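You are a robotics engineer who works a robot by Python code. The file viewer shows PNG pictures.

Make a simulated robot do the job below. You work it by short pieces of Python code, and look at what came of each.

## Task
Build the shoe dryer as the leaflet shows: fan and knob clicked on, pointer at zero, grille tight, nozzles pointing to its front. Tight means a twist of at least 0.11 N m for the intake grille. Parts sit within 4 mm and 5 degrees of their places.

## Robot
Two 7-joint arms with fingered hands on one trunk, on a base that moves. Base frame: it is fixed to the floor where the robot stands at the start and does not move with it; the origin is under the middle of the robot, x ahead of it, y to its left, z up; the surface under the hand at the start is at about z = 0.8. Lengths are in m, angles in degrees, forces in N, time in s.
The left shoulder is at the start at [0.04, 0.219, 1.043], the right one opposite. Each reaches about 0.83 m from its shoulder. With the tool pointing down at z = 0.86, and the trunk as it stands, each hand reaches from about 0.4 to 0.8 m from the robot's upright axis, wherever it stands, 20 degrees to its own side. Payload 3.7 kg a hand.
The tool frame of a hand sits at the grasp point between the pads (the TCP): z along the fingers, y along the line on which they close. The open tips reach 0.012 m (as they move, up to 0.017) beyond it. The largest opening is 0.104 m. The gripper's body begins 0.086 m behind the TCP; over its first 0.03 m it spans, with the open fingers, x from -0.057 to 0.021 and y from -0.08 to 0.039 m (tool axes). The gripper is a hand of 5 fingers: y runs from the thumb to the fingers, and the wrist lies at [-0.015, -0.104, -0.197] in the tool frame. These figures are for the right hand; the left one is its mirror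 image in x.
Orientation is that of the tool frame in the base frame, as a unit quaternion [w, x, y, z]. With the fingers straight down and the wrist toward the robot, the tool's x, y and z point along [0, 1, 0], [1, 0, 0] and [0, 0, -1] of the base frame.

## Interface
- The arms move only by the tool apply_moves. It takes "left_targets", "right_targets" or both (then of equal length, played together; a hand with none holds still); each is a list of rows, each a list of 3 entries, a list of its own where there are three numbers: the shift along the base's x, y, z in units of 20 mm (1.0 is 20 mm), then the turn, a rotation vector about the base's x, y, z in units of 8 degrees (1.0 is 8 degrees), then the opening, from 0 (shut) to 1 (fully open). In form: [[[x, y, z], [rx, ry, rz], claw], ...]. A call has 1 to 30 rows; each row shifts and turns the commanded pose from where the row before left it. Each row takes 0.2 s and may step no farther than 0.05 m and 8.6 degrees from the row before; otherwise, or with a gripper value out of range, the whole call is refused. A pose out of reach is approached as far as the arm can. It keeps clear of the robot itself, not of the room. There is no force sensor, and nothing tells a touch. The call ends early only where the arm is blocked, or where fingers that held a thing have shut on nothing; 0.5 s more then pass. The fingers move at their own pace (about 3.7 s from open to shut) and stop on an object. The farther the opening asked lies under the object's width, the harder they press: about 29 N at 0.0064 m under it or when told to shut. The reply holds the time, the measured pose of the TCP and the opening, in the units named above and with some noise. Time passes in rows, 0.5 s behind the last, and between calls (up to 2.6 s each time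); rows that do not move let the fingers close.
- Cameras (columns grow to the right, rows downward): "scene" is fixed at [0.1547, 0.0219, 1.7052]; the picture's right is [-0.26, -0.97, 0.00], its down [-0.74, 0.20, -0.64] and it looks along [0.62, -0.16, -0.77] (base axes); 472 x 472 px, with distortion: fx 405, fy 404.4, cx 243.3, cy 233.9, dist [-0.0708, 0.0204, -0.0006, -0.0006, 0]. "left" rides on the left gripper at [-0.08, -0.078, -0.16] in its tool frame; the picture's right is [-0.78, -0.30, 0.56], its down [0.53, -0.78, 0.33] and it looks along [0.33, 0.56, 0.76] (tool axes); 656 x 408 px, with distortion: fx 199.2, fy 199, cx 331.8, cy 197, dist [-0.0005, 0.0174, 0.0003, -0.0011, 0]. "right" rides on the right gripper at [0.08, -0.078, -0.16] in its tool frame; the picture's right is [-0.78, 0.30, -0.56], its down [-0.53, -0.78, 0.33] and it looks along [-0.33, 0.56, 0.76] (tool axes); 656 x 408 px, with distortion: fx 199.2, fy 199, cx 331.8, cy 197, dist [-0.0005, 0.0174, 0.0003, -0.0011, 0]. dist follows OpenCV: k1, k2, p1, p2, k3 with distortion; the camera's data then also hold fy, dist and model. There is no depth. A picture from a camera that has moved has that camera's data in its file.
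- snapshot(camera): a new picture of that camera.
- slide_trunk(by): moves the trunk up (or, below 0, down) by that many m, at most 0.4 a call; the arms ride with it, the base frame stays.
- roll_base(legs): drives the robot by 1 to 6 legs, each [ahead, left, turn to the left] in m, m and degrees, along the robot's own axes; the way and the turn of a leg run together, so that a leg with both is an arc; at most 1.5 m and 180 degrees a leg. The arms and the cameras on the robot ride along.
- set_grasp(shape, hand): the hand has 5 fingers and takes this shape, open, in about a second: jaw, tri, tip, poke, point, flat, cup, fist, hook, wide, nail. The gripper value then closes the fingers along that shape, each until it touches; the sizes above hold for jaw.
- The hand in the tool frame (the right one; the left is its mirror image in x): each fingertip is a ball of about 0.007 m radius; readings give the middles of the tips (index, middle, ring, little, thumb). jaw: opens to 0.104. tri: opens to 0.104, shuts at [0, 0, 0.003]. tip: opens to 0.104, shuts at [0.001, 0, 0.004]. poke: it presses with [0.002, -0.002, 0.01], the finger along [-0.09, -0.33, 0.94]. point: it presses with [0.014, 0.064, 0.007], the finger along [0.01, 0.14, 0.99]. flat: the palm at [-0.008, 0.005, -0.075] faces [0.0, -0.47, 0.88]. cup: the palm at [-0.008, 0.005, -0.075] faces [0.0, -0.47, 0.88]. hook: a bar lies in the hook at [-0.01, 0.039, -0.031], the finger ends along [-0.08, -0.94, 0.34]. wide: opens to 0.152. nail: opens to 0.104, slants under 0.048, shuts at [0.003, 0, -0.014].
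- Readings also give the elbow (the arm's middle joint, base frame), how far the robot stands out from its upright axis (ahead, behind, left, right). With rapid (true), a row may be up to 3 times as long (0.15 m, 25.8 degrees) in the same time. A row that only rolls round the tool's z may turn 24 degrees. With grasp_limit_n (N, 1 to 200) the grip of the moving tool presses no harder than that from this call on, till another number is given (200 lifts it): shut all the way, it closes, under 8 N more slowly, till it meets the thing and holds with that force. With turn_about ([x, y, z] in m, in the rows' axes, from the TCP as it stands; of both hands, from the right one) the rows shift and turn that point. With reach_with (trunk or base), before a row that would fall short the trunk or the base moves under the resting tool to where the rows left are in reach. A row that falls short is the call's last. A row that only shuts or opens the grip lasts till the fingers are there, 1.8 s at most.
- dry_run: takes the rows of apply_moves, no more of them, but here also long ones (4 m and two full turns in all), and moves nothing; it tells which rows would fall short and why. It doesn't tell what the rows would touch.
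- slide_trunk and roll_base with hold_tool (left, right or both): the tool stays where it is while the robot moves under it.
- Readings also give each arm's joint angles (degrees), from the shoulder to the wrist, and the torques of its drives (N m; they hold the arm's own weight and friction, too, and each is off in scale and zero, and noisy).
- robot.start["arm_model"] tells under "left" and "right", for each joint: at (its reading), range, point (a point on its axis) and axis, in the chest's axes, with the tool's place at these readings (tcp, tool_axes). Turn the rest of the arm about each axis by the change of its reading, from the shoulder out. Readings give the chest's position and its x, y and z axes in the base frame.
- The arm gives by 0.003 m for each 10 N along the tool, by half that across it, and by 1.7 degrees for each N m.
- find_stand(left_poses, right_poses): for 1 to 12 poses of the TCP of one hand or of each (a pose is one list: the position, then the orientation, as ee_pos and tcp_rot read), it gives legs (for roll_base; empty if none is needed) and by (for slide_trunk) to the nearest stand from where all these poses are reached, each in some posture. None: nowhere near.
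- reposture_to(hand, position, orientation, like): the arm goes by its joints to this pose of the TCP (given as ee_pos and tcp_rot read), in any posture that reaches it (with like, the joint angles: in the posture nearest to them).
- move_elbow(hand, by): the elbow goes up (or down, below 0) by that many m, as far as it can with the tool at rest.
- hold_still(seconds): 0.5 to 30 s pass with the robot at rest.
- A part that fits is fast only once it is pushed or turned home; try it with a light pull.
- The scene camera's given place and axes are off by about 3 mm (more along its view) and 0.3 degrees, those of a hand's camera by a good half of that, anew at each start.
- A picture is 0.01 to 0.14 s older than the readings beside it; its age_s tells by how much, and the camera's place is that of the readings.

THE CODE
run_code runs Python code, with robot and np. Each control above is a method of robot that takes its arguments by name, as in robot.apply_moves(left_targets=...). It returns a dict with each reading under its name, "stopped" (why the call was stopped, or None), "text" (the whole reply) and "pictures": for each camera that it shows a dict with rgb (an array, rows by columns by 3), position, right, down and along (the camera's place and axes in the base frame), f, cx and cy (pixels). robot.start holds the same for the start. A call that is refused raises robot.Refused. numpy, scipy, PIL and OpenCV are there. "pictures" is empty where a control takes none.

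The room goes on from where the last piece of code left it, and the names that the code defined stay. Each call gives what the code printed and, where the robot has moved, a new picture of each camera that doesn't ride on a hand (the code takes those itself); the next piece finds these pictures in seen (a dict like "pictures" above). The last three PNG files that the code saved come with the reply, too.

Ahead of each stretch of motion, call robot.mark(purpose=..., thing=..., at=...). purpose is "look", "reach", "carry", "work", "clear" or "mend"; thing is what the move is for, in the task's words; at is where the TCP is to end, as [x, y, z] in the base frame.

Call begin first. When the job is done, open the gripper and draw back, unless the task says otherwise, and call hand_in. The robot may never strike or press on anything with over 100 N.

Request:
begin()

```text
The code runs in /workdir/runs/start0.
time_s: 0.0
left_ee_pos: [0.4855, 0.0871, 1.0666]
left_tcp_rot: [0.0, 0.707, 0.707, 0.001]
left_gripper_width: 0.1035
left_shape: jaw
left_fingertips: [[-0.0056, 0.0575, 0.0028], [0.0111, 0.0593, 0.0041], [0.028, 0.0607, 0.0003], [0.0433, 0.0569, -0.0197], [-0.001, -0.0591, 0.003]]
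left_joint angles: [95.8, 23.4, -53.2, 100.1, 63.3, -115.2, 61.2]
left_joint torques: [16.02, 3.17, 5.7, -0.39, -0.68, 0.38, -0.32]
left_elbow: [0.3329, 0.3315, 1.0844]
right_ee_pos: [0.3793, -0.3143, 1.1465]
right_tcp_rot: [-0.001, 0.708, 0.706, 0.001]
right_gripper_width: 0.1037
right_shape: jaw
right_fingertips: [[0.0061, 0.0579, 0.0038], [-0.0105, 0.0586, 0.0042], [-0.0281, 0.0594, 0.0009], [-0.0426, 0.0569, -0.0185], [0.0001, -0.0584, 0.0022]]
right_joint angles: [3.5, 124.8, 34.7, 106.5, -63.5, 78.7, -146.1]
right_joint torques: [5.76, 6.44, 6.02, -4.35, -0.58, -0.78, -0.17]
right_elbow: [0.0483, -0.4745, 1.2364]
trunk travel left (down, up): [-0.28, 0.192]
robot x, y, heading: [-0.0007, -0.0024, -0.2]
stands out: [0.562, 0.407, 0.403, 0.553]
chest position: [-0.0001, -0.0008, 1.041]
chest axes: [[1.0, 0.0, -0.0009], [0.0, 1.0, 0.0011], [0.0009, -0.0011, 1.0]]
at 0 s; pictures: scene
```

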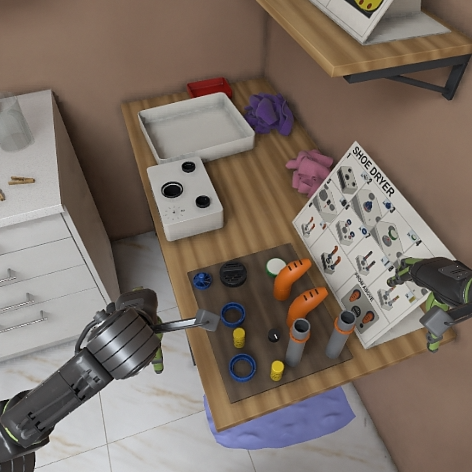

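```python
from PIL import Image
import cv2, json
print(robot.start.keys())
for k,v in robot.start.items():
    if k not in('pictures','text'): print(k,v)
P={}
for c in ['scene','left','right']:
    r=robot.snapshot(camera=c)
    p=r['pictures'][c]; P[c]=p
    print(c,{k:v for k,v in p.items() if k!='rgb'})
    s=3 if c=='scene' else 2
    Image.fromarray(p['rgb']).resize((p['rgb'].shape[1]*s,p['rgb'].shape[0]*s),Image.LANCZOS).save(f'{c}0.png')
```

```text
dict_keys(['stopped', 'text', 'time_s', 'left_ee_pos', 'left_tcp_rot', 'left_gripper_width', 'left_shape', 'left_fingertips', 'left_joint angles', 'left_joint torques', 'left_elbow', 'right_ee_pos', 'right_tcp_rot', 'right_gripper_width', 'right_shape', 'right_fingertips', 'right_joint angles', 'right_joint torques', 'right_elbow', 'trunk travel left (down, up)', 'robot x, y, heading', 'stands out', 'chest position', 'chest axes', 'pictures', 'arm_model'])
stopped None
time_s 0.0
left_ee_pos [0.4855, 0.0871, 1.0666]
left_tcp_rot [0.0, 0.707, 0.707, 0.001]
left_gripper_width 0.1035
left_shape jaw
left_fingertips [[-0.0056, 0.0575, 0.0028], [0.0111, 0.0593, 0.0041], [0.028, 0.0607, 0.0003], [0.0433, 0.0569, -0.0197], [-0.001, -0.0591, 0.003]]
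left_joint angles [95.8, 23.4, -53.2, 100.1, 63.3, -115.2, 61.2]
left_joint torques [16.02, 3.17, 5.7, -0.39, -0.68, 0.38, -0.32]
left_elbow [0.3329, 0.3315, 1.0844]
right_ee_pos [0.3793, -0.3143, 1.1465]
right_tcp_rot [-0.001, 0.708, 0.706, 0.001]
right_gripper_width 0.1037
right_shape jaw
right_fingertips [[0.0061, 0.0579, 0.0038], [-0.0105, 0.0586, 0.0042], [-0.0281, 0.0594, 0.0009], [-0.0426, 0.0569, -0.0185], [0.0001, -0.0584, 0.0022]]
right_joint angles [3.5, 124.8, 34.7, 106.5, -63.5, 78.7, -146.1]
right_joint torques [5.76, 6.44, 6.02, -4.35, -0.58, -0.78, -0.17]
right_elbow [0.0483, -0.4745, 1.2364]
trunk travel left (down, up) [-0.28, 0.192]
robot x, y, heading [-0.0007, -0.0024, -0.2]
stands out [0.562, 0.407, 0.403, 0.553]
chest position [-0.0001, -0.0008, 1.041]
chest axes [[1.0, 0.0, -0.0009], [0.0, 1.0, 0.0011], [0.0009, -0.0011, 1.0]]
arm_model {'left': {'at': [95.81, 23.43, -53.23, 100.11, 63.28, -115.17, 61.23], 'range': [[-66.0, 170.0], [-23.0, 147.0], [-147.0, 147.0], [2.0, 144.0], [-164.0, 164.0], [-115.0, 115.0], [-172.0, 172.0]], 'point': [[0.039, 0.1517, 0.0005], [0.039, 0.2202, 0.0004], [0.1259, 0.2581, 0.0093], [0.3337, 0.3317, 0.0426], [0.3611, 0.2627, 0.1031], [0.3793, 0.1048, 0.2231], [0.4125, 0.1048, 0.1792]], 'axis': [[0.0, -1.0, 0.0011], [-0.1021, 0.0011, 0.9948], [-0.9128, -0.3977, -0.0933], [0.3186, -0.5501, -0.7719], [-0.0914, 0.7927, -0.6027], [-0.6995, -0.4819, -0.5278], [-0.6026, 0.0007, 0.798]], 'slides': [False, False, False, False, False, False, False], 'tcp': [0.484, 0.0897, 0.0259], 'tool_axes': [[-0.0001, 1.0, -0.001], [1.0, 0.0001, 0.001], [0.001, -0.001, -1.0]]}, 'right': {'at': [3.51, 124.75, 34.73, 106.54, -63.55, 78.68, -146.11], 'range': [[-66.0, 170.0], [-23.0, 147.0], [-147.0, 147.0], [2.0, 144.0], [-164.0, 164.0], [-115.0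, 115.0], [-172.0, 172.0]], 'point': [[0.039, -0.1495, 0.0008], [0.039, -0.218, 0.0009], [0.0357, -0.2962, 0.0551], [0.0436, -0.472, 0.1919], [0.1195, -0.4347, 0.2371], [0.2725, -0.3261, 0.3037], [0.3057, -0.3262, 0.2598]], 'axis': [[0.0, -1.0, 0.0011], [-0.9981, -0.0001, -0.0621], [-0.0354, -0.821, 0.5698], [-0.6105, 0.4691, 0.6381], [0.7685, 0.5456, 0.3342], [-0.4433, 0.8307, -0.3368], [0.6032, -0.0014, -0.7976]], 'slides': [False, False, False, False, False, False, False], 'tcp': [0.3773, -0.3114, 0.1066], 'tool_axes': [[0.0017, 1.0, -0.0005], [1.0, -0.0017, 0.0018], [0.0018, -0.0005, -1.0]]}}
scene {'position': array([0.1547, 0.0219, 1.7052]), 'right': array([-0.2578, -0.9662,  0.    ]), 'down': array([-0.7449,  0.1988, -0.6369]), 'along': array([ 0.6154, -0.1642, -0.7709]), 'f': 405.0, 'cx': 243.3, 'cy': 233.9, 'fy': 404.4, 'dist': array([-0.0708,  0.0204, -0.0006, -0.0006,  0.    ]), 'model': 'radial', 'age_s': 0.085}
left {'position': array([0.4097, 0.0072, 1.2281]), 'right': array([-0.2982, -0.7754, -0.5567]), 'down': array([-0.776 ,  0.5366, -0.3317]), 'along': array([ 0.5558,  0.333 , -0.7617]), 'f': 199.2, 'cx': 331.8, 'cy': 197.0, 'fy': 199.0, 'dist': array([-0.0005,  0.0174,  0.0003, -0.0011,  0.    ]), 'model': 'radial', 'age_s': 0.046}
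right {'position': array([ 0.3015, -0.2353,  1.3069]), 'right': array([ 0.2949, -0.777 ,  0.5561]), 'down': array([-0.7779, -0.5332, -0.3326]), 'along': array([ 0.5548, -0.3344, -0.7617]), 'f': 199.2, 'cx': 331.8, 'cy': 197.0, 'fy': 199.0, 'dist': array([-0.0005,  0.0174,  0.0003, -0.0011,  0.    ]), 'model': 'radial', 'age_s': 0.02}
at 0 s; pictures: scene0.png, left0.png, right0.png
```

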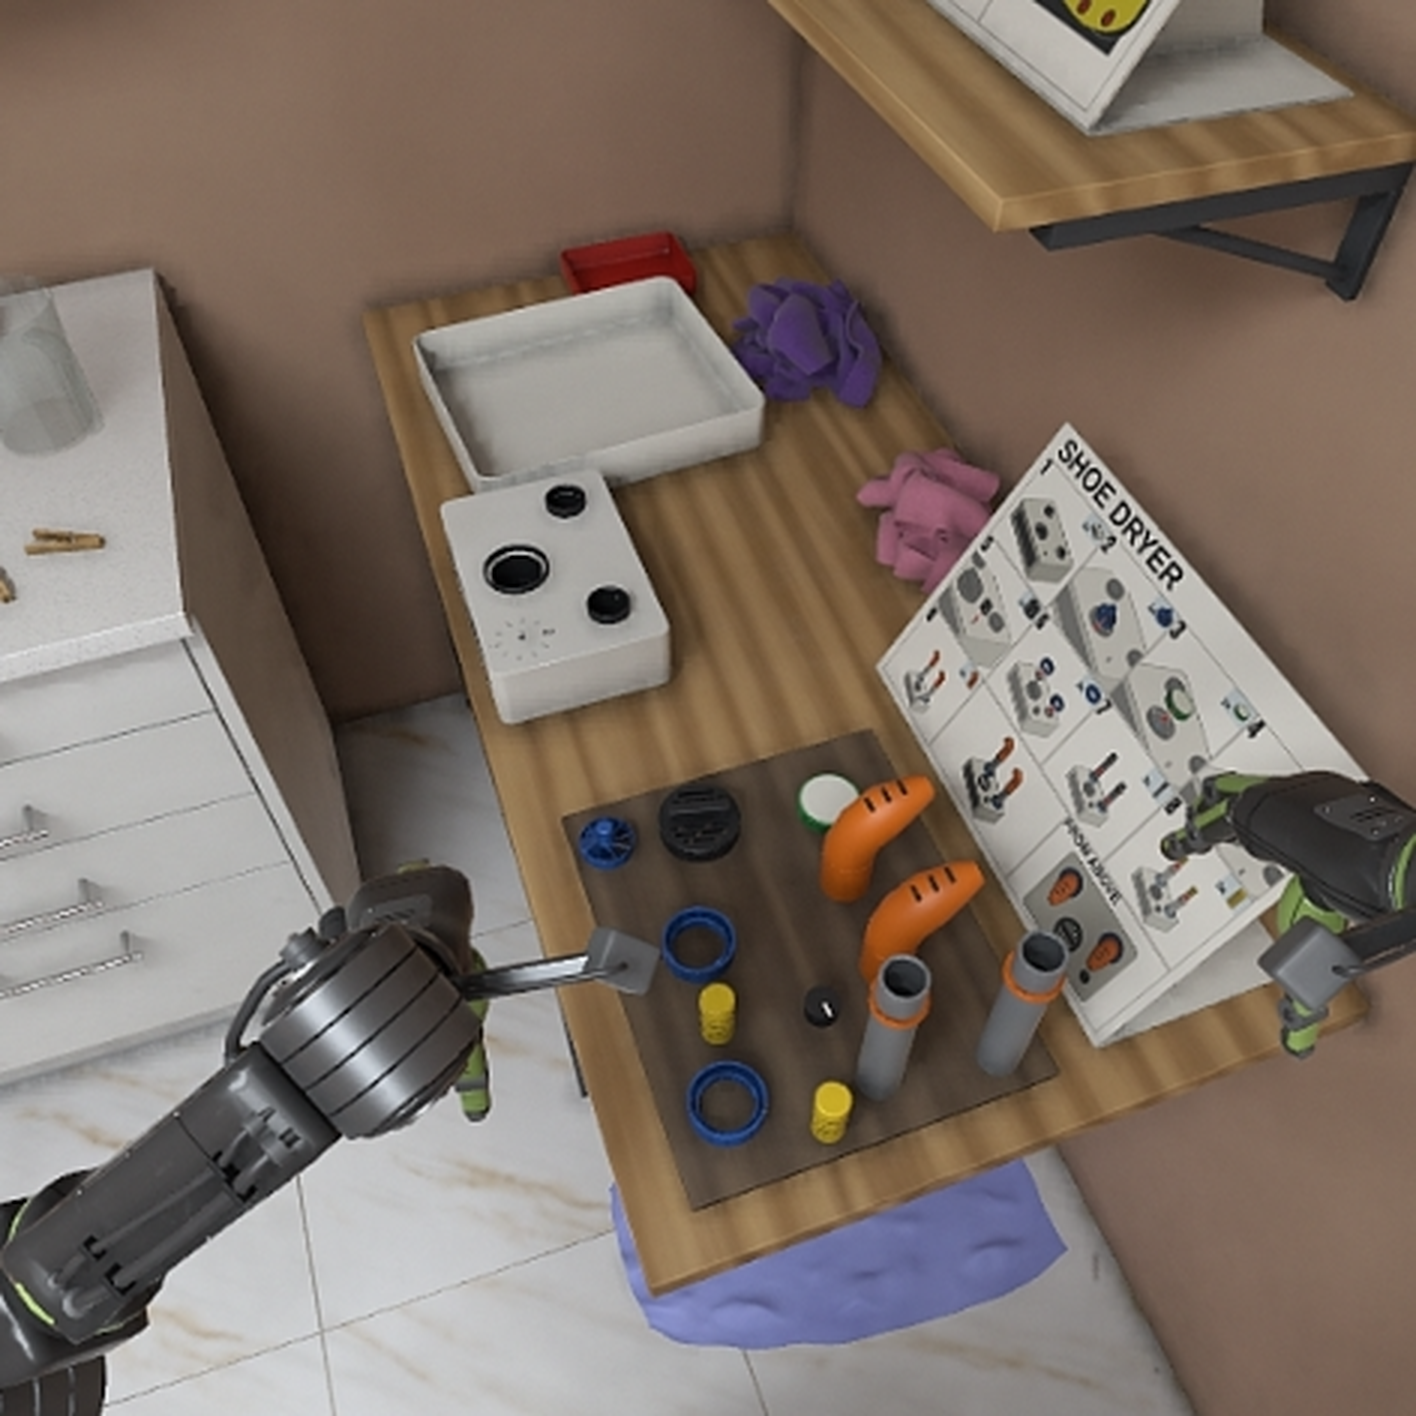

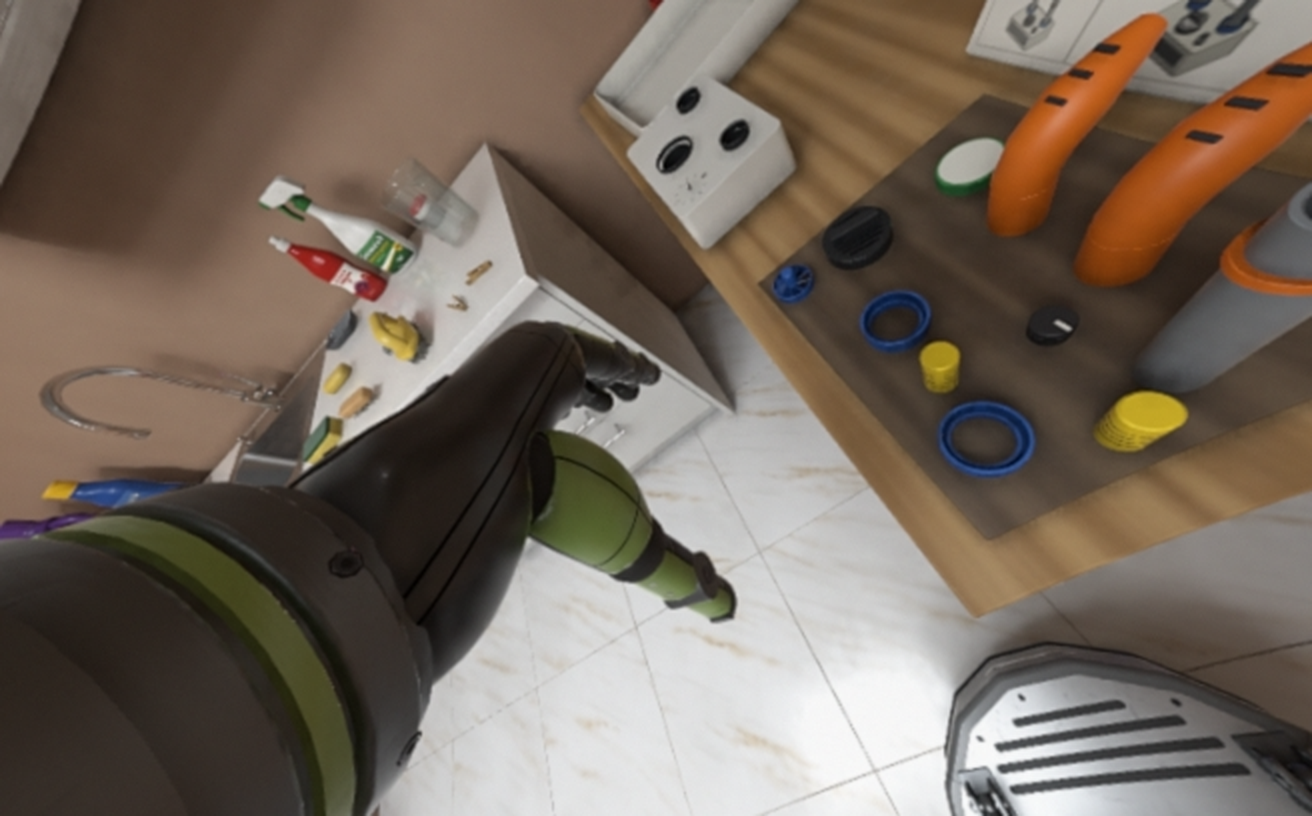

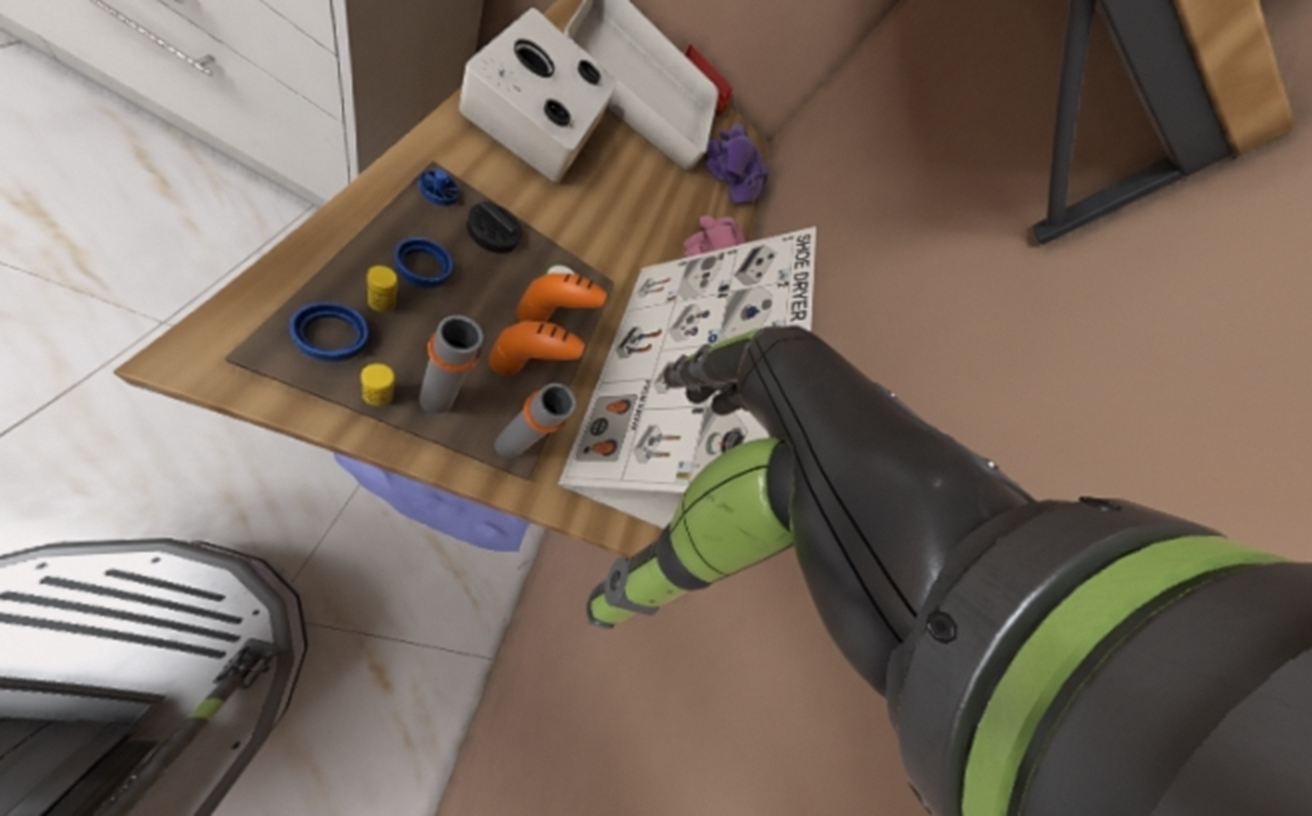

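```python
from scipy.spatial.transform import Rotation as Rot
def K_of(p): return np.array([[p['f'],0,p['cx']],[0,p['fy'],p['cy']],[0,0,1.]])
def Rc(p): 
    M=np.array([p['right'],p['down'],p['along']],float)
    u,s,vt=np.linalg.svd(M); return u@vt
def proj(p,X):
    X=np.atleast_2d(np.array(X,float))
    c=(X-p['position'])@Rc(p).T
    x=c[:,0]/c[:,2]; y=c[:,1]/c[:,2]
    k1,k2,p1,p2,k3=p['dist']; r2=x*x+y*y
    d=1+k1*r2+k2*r2*r2+k3*r2**3
    xd=x*d+2*p1*x*y+p2*(r2+2*x*x); yd=y*d+p1*(r2+2*y*y)+2*p2*x*y
    return np.stack([p['f']*xd+p['cx'],p['fy']*yd+p['cy']],1)
def ray(p,uv):
    uv=np.array(uv,float).reshape(-1,1,2)
    n=cv2.undistortPointsIter(uv,K_of(p),np.array(p['dist'],float),None,None,(cv2.TERM_CRITERIA_COUNT|cv2.TERM_CRITERIA_EPS,100,1e-9)).reshape(-1,2)
    d=np.c_[n,np.ones(len(n))]@Rc(p)
    return d/np.linalg.norm(d,axis=1,keepdims=True)
def onz(p,uv,z):
    d=ray(p,uv); t=(z-p['position'][2])/d[:,2]
    return p['position']+d*t[:,None]
def tri(obs):
    A=np.zeros((3,3));b=np.zeros(3)
    for p,uv in obs:
        d=ray(p,uv)[0]; M=np.eye(3)-np.outer(d,d); A+=M; b+=M@p['position']
    X=np.linalg.solve(A,b)
    return X,[np.round(proj(p,X)[0]-uv,1) for p,uv in obs]
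def snap(c,n=1):
    acc=[];ps=[]
    for i in range(n):
        p=robot.snapshot(camera=c)['pictures'][c]; acc.append(p['rgb'].astype(float)); ps.append(p)
    q=dict(ps[-1]); q['rgb']=np.mean(acc,0).round().astype(np.uint8); q['rgbf']=np.mean(acc,0)
    for k in ['position','right','down','along']: q[k]=np.mean([x[k] for x in ps],0)
    return q
def crop(p,x0,y0,x1,y1,s,name,pts=None,grid=False,gamma=1.0):
    im=p['rgb'][y0:y1,x0:x1]
    if gamma!=1: im=(255*(im/255.)**gamma).astype(np.uint8)
    im=cv2.resize(im,None,fx=s,fy=s,interpolation=cv2.INTER_CUBIC).copy()
    if grid:
        g=grid if grid is not True else 10
        for x in range((x0//g+1)*g,x1,g):
            X=int((x-x0+.5)*s); cv2.line(im,(X,0),(X,8),(255,255,0),1); cv2.putText(im,str(x),(X-12,20),0,0.4,(255,255,0),1)
        for y in range((y0//g+1)*g,y1,g):
            Y=int((y-y0+.5)*s); cv2.line(im,(0,Y),(8,Y),(255,255,0),1); cv2.putText(im,str(y),(10,Y+4),0,0.4,(255,255,0),1)
    if pts is not None:
        for u,v in pts:
            if np.isfinite(u) and abs(u)<5000 and abs(v)<5000: cv2.circle(im,(int(round((u-x0+.5)*s-.5)),int(round((v-y0+.5)*s-.5))),1,(255,0,255),-1)
    Image.fromarray(im).save(name); return im
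S0=snap('scene',12); L0=snap('left',12); R0=snap('right',12)
crop(S0,285,130,472,360,6,'a.png',grid=20)
crop(R0,270,100,420,260,8,'b.png',grid=20)
crop(S0,175,230,365,415,7,'c.png',grid=20)
```

```text
at 0 s; pictures: a.png, b.png, c.png
```

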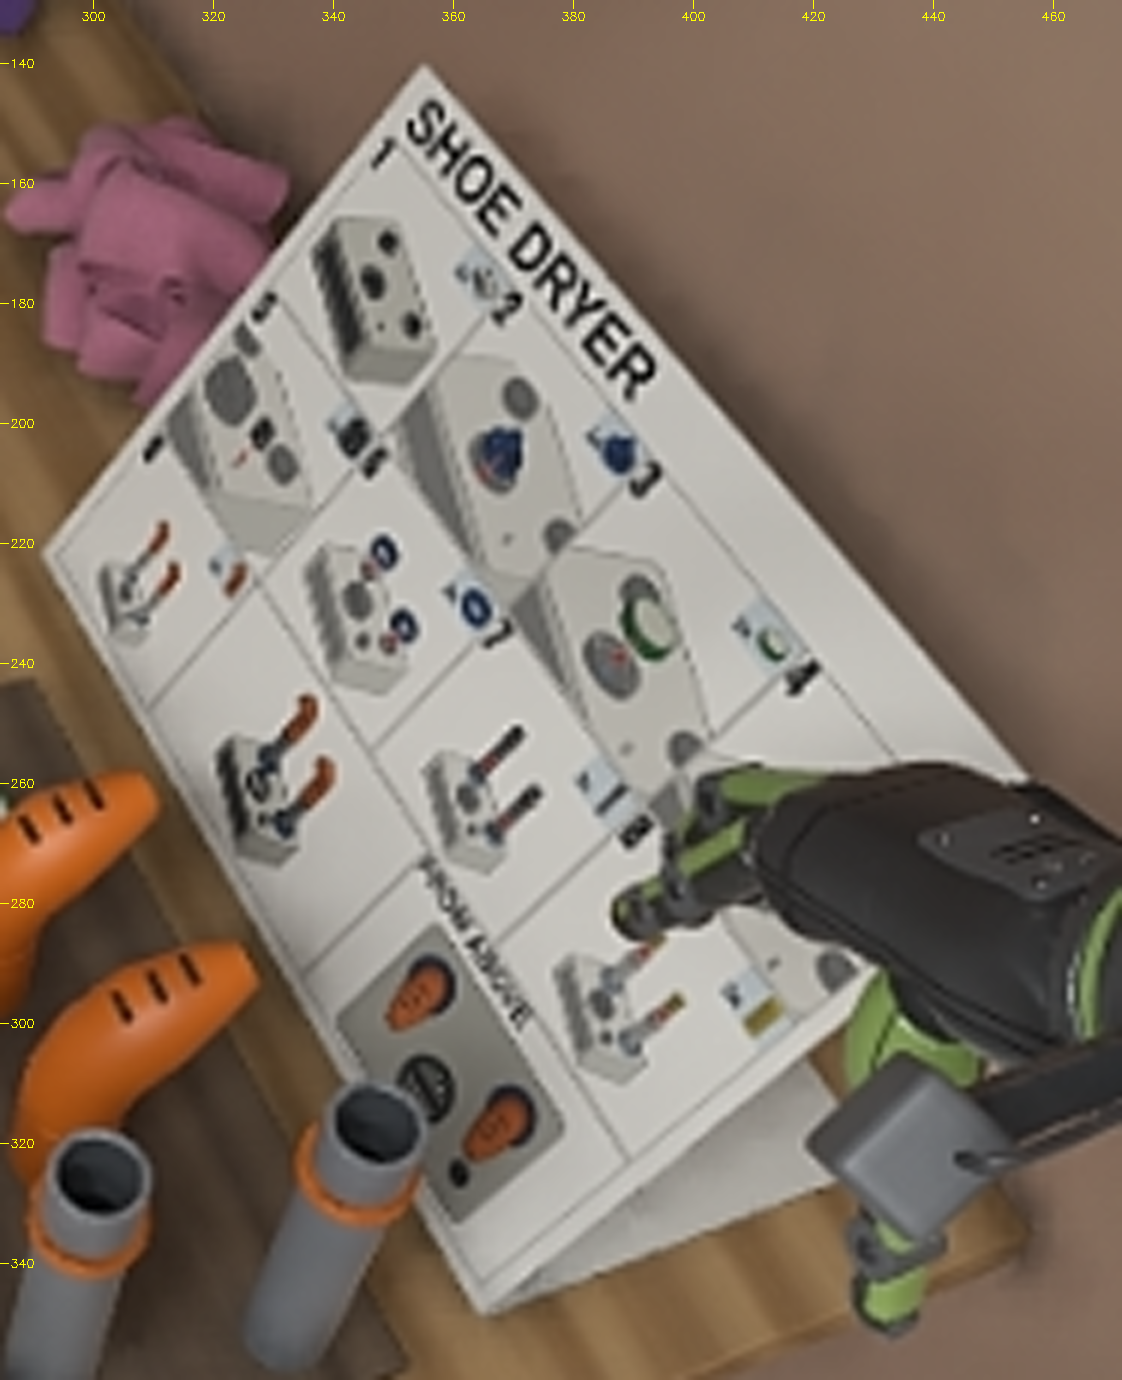

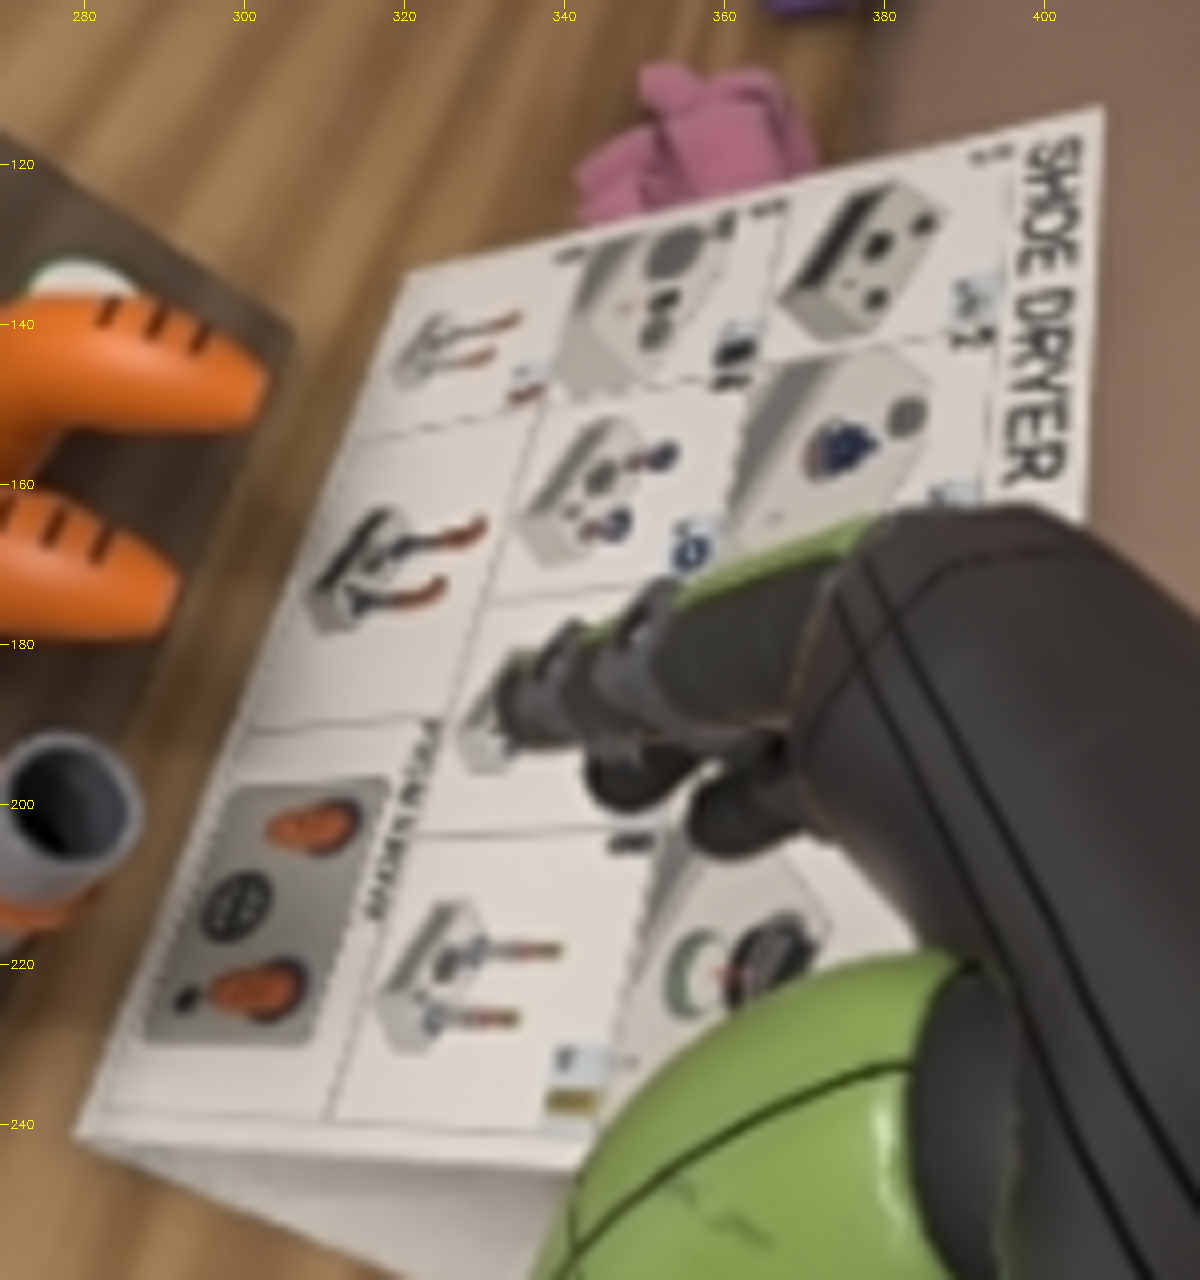

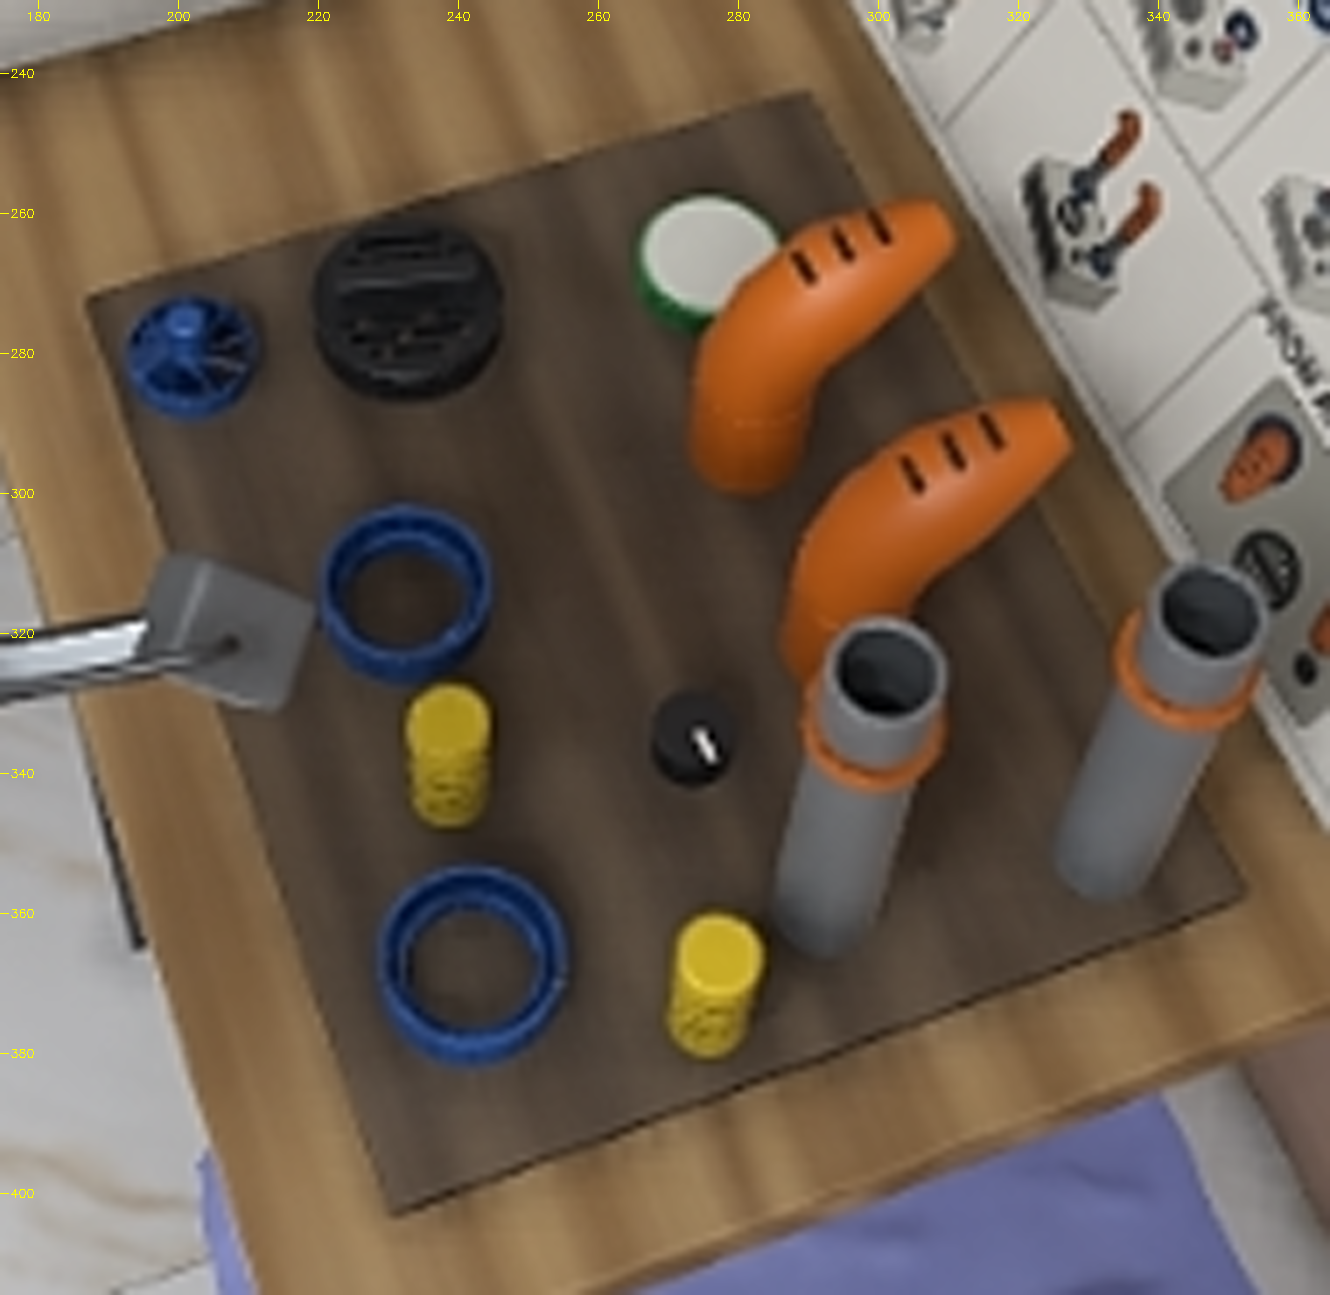

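```python
crop(S0,135,145,235,250,12,'a.png',grid=10)
crop(L0,370,40,656,280,5,'b.png',grid=20)
crop(R0,100,70,320,250,6,'c.png',grid=20)
```

```text
at 0 s; pictures: a.png, b.png, c.png
```

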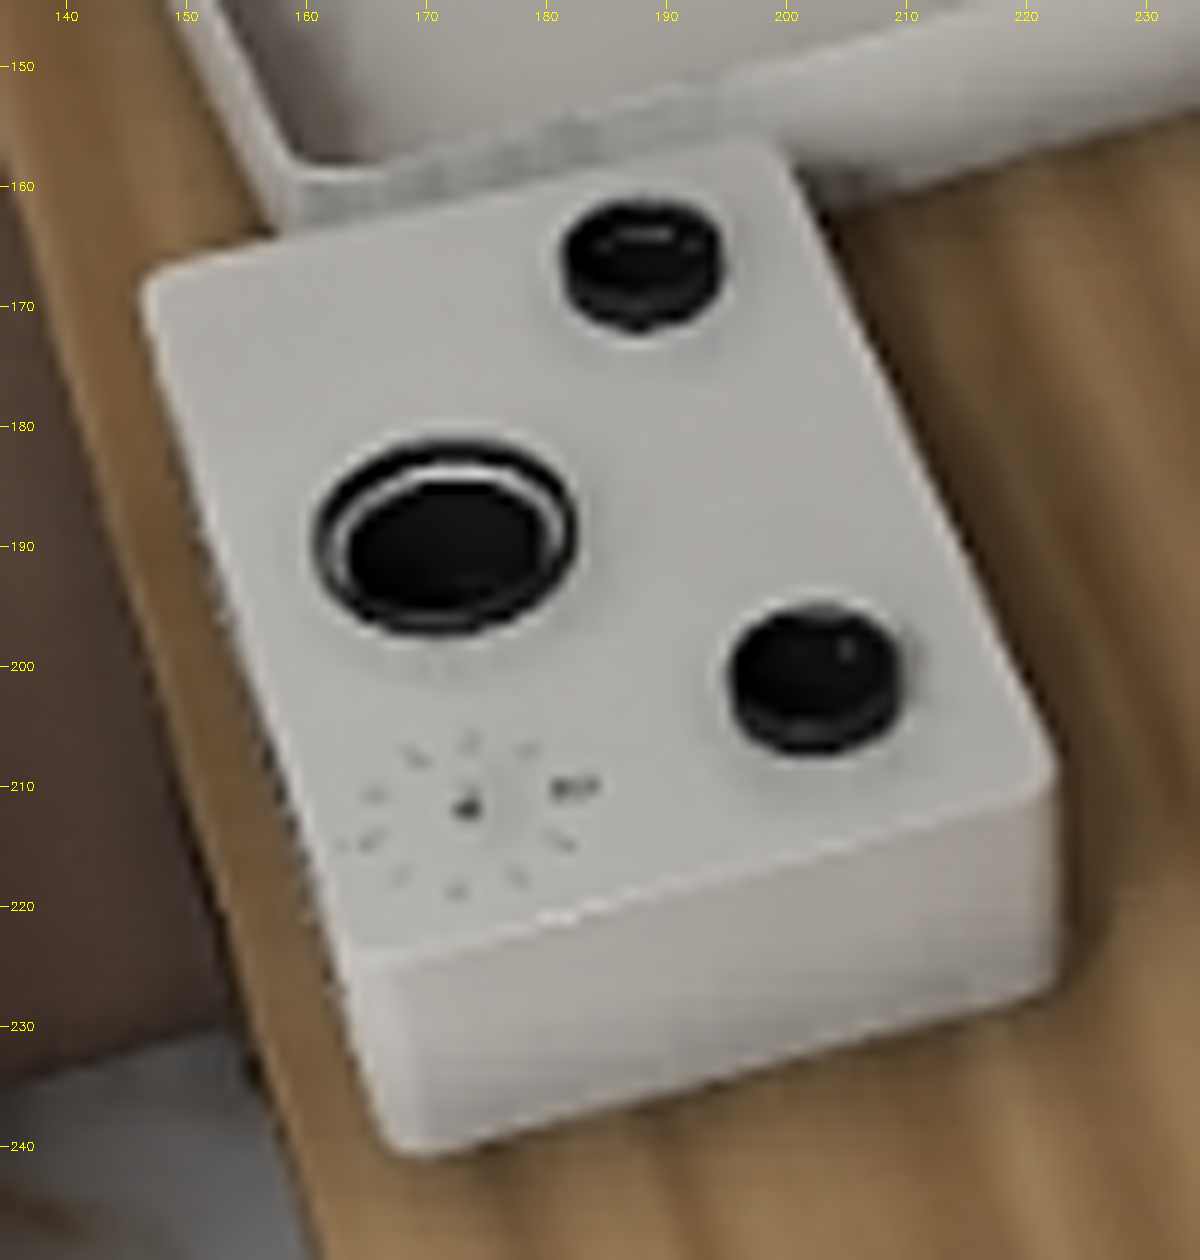

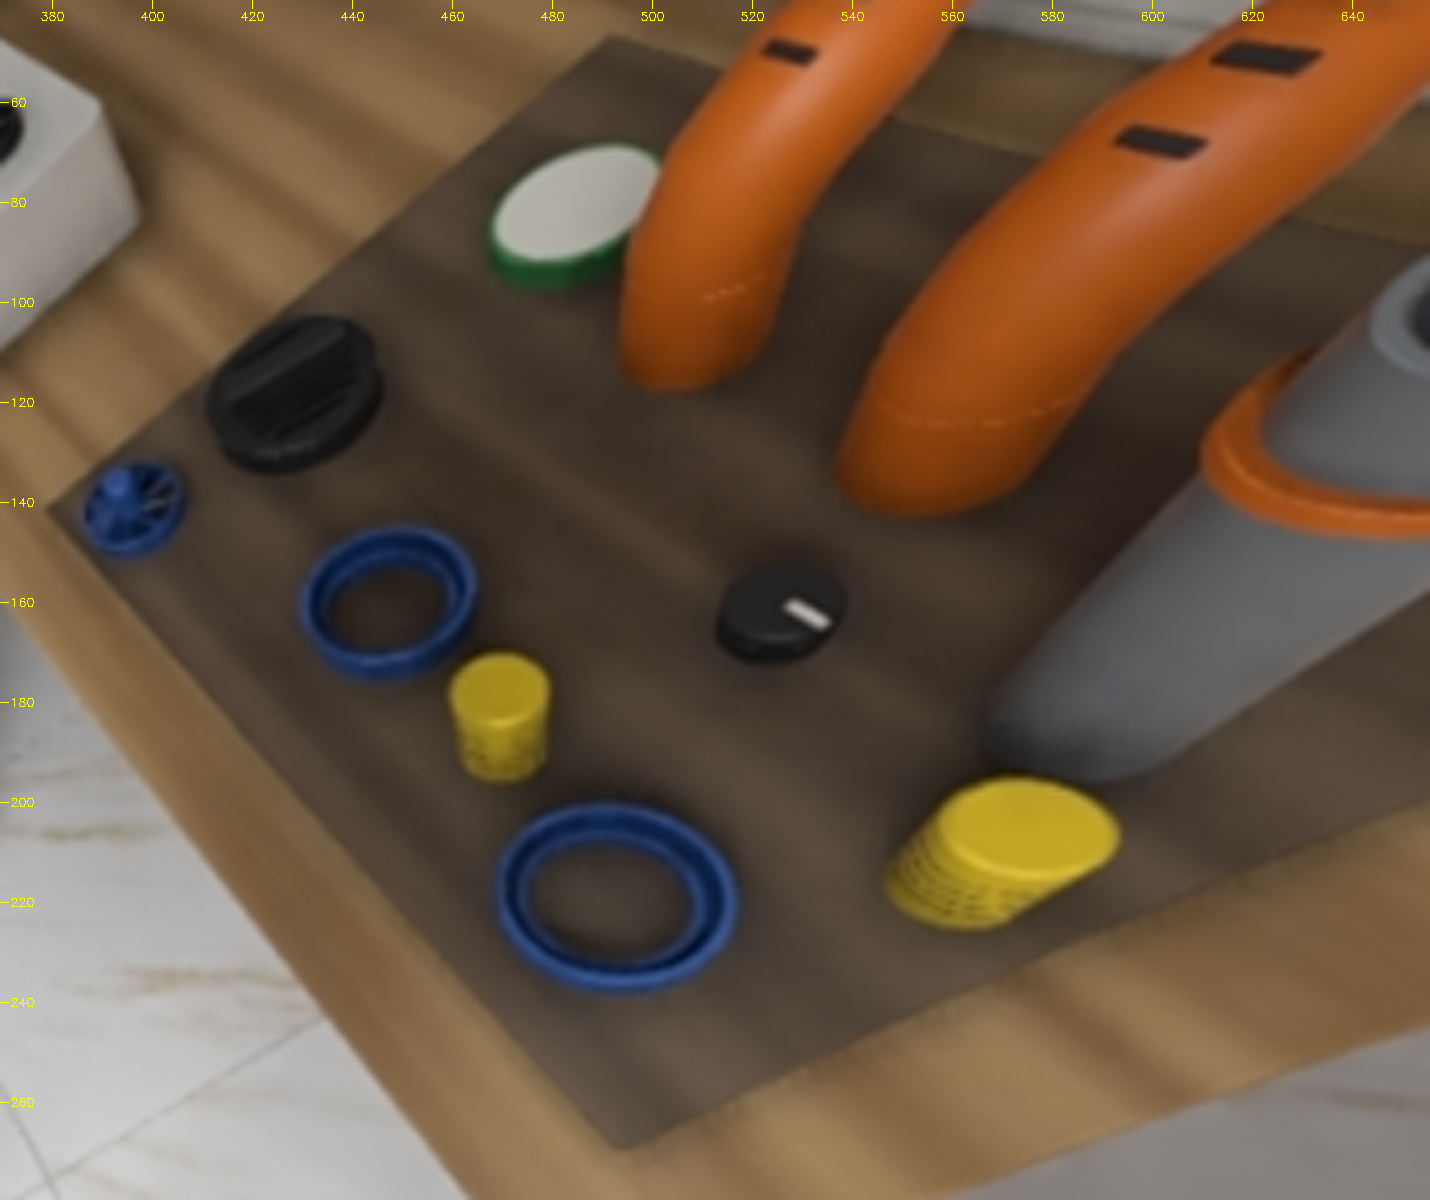

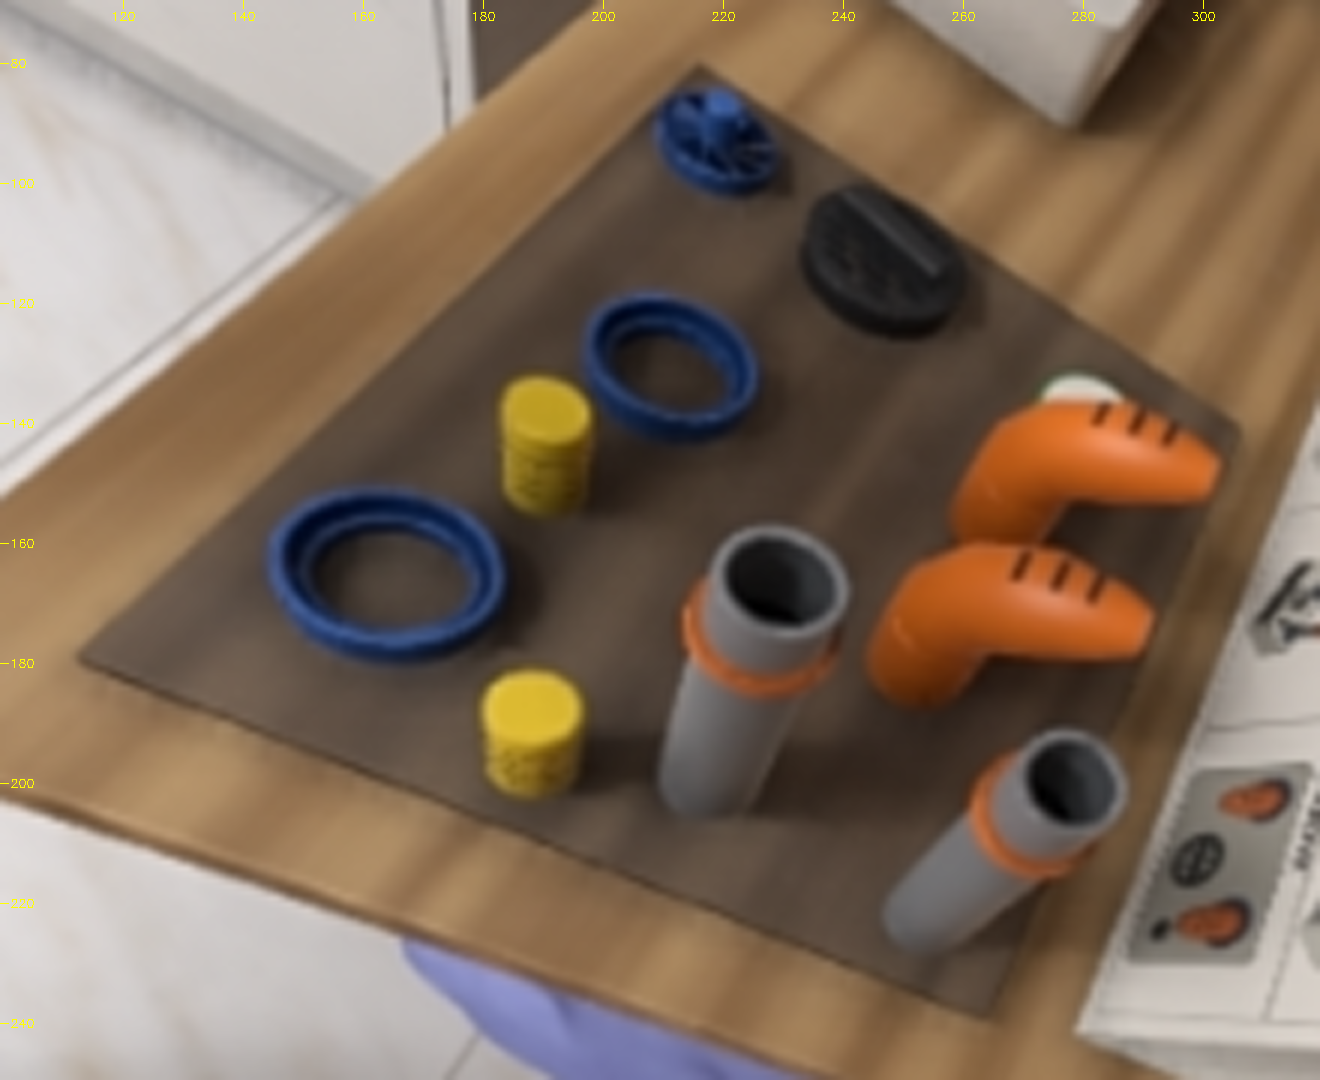

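```python
def cp(x0,y0,s): return lambda X,Y: np.array([x0+(X+.5)/s-.5,y0+(Y+.5)/s-.5])
s_=cp(175,230,7); l_=cp(370,40,5); r_=cp(100,70,6)
np.set_printoptions(precision=4,suppress=True,linewidth=160)
F={'matFL':[(S0,s_(85,299)),(L0,l_(46,511)),(R0,r_(699,63))],
'matFR':[(S0,s_(808,90)),(L0,l_(610,34)),(R0,r_(1243,427))],
'matNL':[(S0,s_(393,1217)),(L0,l_(623,1151)),(R0,r_(78,658))],
'matNR':[(S0,s_(1248,895)),(R0,r_(990,1018))],
'y1top':[(S0,s_(448,721)),(L0,l_(500,689)),(R0,r_(545,410))],
'y2top':[(S0,s_(720,954)),(L0,l_(1028,828)),(R0,r_(532,708))],
'fanTop':[(S0,s_(184,320)),(L0,l_(117,483)),(R0,r_(724,99))],
'tube1':[(S0,s_(886,671)),(R0,r_(779,582))],
'tube2':[(S0,s_(1210,614)),(R0,r_(1072,782))],
'ring1':[(S0,s_(406,581)),(L0,l_(389,596)),(R0,r_(671,358))],
'ring2':[(S0,s_(473,957)),(L0,l_(617,896)),(R0,r_(386,568))],
'knobline':[(S0,s_(706,745)),(L0,l_(807,614))],
'filter':[(S0,s_(709,256)),(L0,l_(577,204))],
'grilleTop':[(S0,s_(406,271)),(L0,l_(286,361)),(R0,r_(893,234))],
'n1s1':[(S0,s_(804,266)),(L0,l_(790,52)),(R0,r_(1101,413))],
'n2s1':[(S0,s_(912,474)),(L0,l_(1160,142)),(R0,r_(1022,567))],
'n2s2':[(S0,s_(954,451)),(L0,l_(1266,58)),(R0,r_(1061,576))],
'n2s3':[(S0,s_(991,432)),(R0,r_(1097,588))],
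'n1s3':[(S0,s_(880,226)),(R0,r_(1171,434))],
'n1tip':[(S0,s_(950,222)),(R0,r_(1216,473))],
'n2tip':[(S0,s_(1064,425)),(R0,r_(1150,628))],
}
for k,o in F.items():
    X,e=tri(o); print(k,X,[list(x) for x in e])
crop(L0,295,25,410,135,10,'a.png',grid=10)
crop(R0,220,0,320,100,12,'b.png',grid=10)
```

```text
matFL [0.7899 0.0097 0.7928] [[np.float64(0.6), np.float64(0.5)], [np.float64(-0.5), np.float64(0.6)], [np.float64(0.7), np.float64(-0.4)]]
matFR [ 0.8114 -0.2939  0.7995] [[np.float64(0.9), np.float64(0.2)], [np.float64(-0.7), np.float64(1.0)], [np.float64(0.1), np.float64(-0.6)]]
matNL [ 0.4213 -0.0237  0.7937] [[np.float64(1.3), np.float64(0.7)], [np.float64(-1.4), np.float64(-0.1)], [np.float64(0.1), np.float64(-0.8)]]
matNR [ 0.4558 -0.3325  0.772 ] [[np.float64(0.4), np.float64(0.7)], [np.float64(0.3), np.float64(-0.7)]]
y1top [ 0.5521 -0.076   0.8544] [[np.float64(1.3), np.float64(0.7)], [np.float64(-1.2), np.float64(1.1)], [np.float64(0.8), np.float64(-1.1)]]
y2top [ 0.4537 -0.1371  0.8571] [[np.float64(1.4), np.float64(0.7)], [np.float64(-1.8), np.float64(1.0)], [np.float64(0.4), np.float64(-1.3)]]
fanTop [ 0.746  -0.0241  0.8294] [[np.float64(0.7), np.float64(0.4)], [np.float64(-0.7), np.float64(0.5)], [np.float64(0.4), np.float64(-0.3)]]
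tube1 [ 0.4828 -0.1857  0.9654] [[np.float64(0.1), np.float64(1.0)], [np.float64(0.8), np.float64(-0.8)]]
tube2 [ 0.4792 -0.2864  0.9584] [[np.float64(0.0), np.float64(0.4)], [np.float64(0.4), np.float64(-0.3)]]
ring1 [ 0.624  -0.079   0.8174] [[np.float64(1.1), np.float64(1.1)], [np.float64(-1.2), np.float64(0.5)], [np.float64(0.7), np.float64(-0.9)]]
ring2 [ 0.4862 -0.0674  0.8184] [[np.float64(1.5), np.float64(1.0)], [np.float64(-1.6), np.float64(0.4)], [np.float64(0.5), np.float64(-1.2)]]
knobline [ 0.5323 -0.1557  0.8378] [[np.float64(0.0), np.float64(-0.1)], [np.float64(0.0), np.float64(0.2)]]
filter [ 0.7209 -0.2184  0.8332] [[np.float64(0.3), np.float64(0.5)], [np.float64(-0.7), np.float64(-0.3)]]
grilleTop [ 0.7419 -0.1087  0.8326] [[np.float64(1.1), np.float64(1.0)], [np.float64(-1.0), np.float64(1.1)], [np.float64(0.9), np.float64(-1.0)]]
n1s1 [ 0.6578 -0.2287  0.9103] [[np.float64(1.0), np.float64(0.5)], [np.float64(-1.4), np.float64(1.6)], [np.float64(0.4), np.float64(-1.0)]]
n2s1 [ 0.5716 -0.2365  0.91  ] [[np.float64(1.3), np.float64(0.5)], [np.float64(-2.3), np.float64(2.0)], [np.float64(0.2), np.float64(-1.2)]]
n2s2 [ 0.5725 -0.2499  0.9176] [[np.float64(1.2), np.float64(0.4)], [np.float64(-2.2), np.float64(2.0)], [np.float64(0.1), np.float64(-1.0)]]
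n2s3 [ 0.5827 -0.2653  0.9071] [[np.float64(-0.0), np.float64(0.2)], [np.float64(0.2), np.float64(-0.1)]]
n1s3 [ 0.6685 -0.2573  0.9107] [[np.float64(-0.1), np.float64(0.1)], [np.float64(0.1), np.float64(-0.0)]]
n1tip [ 0.6632 -0.2811  0.9128] [[np.float64(0.1), np.float64(-0.2)], [np.float64(-0.2), np.float64(0.0)]]
n2tip [ 0.5799 -0.2902  0.907 ] [[np.float64(0.1), np.float64(-0.2)], [np.float64(-0.2), np.float64(0.1)]]
at 0 s; pictures: a.png, b.png
```

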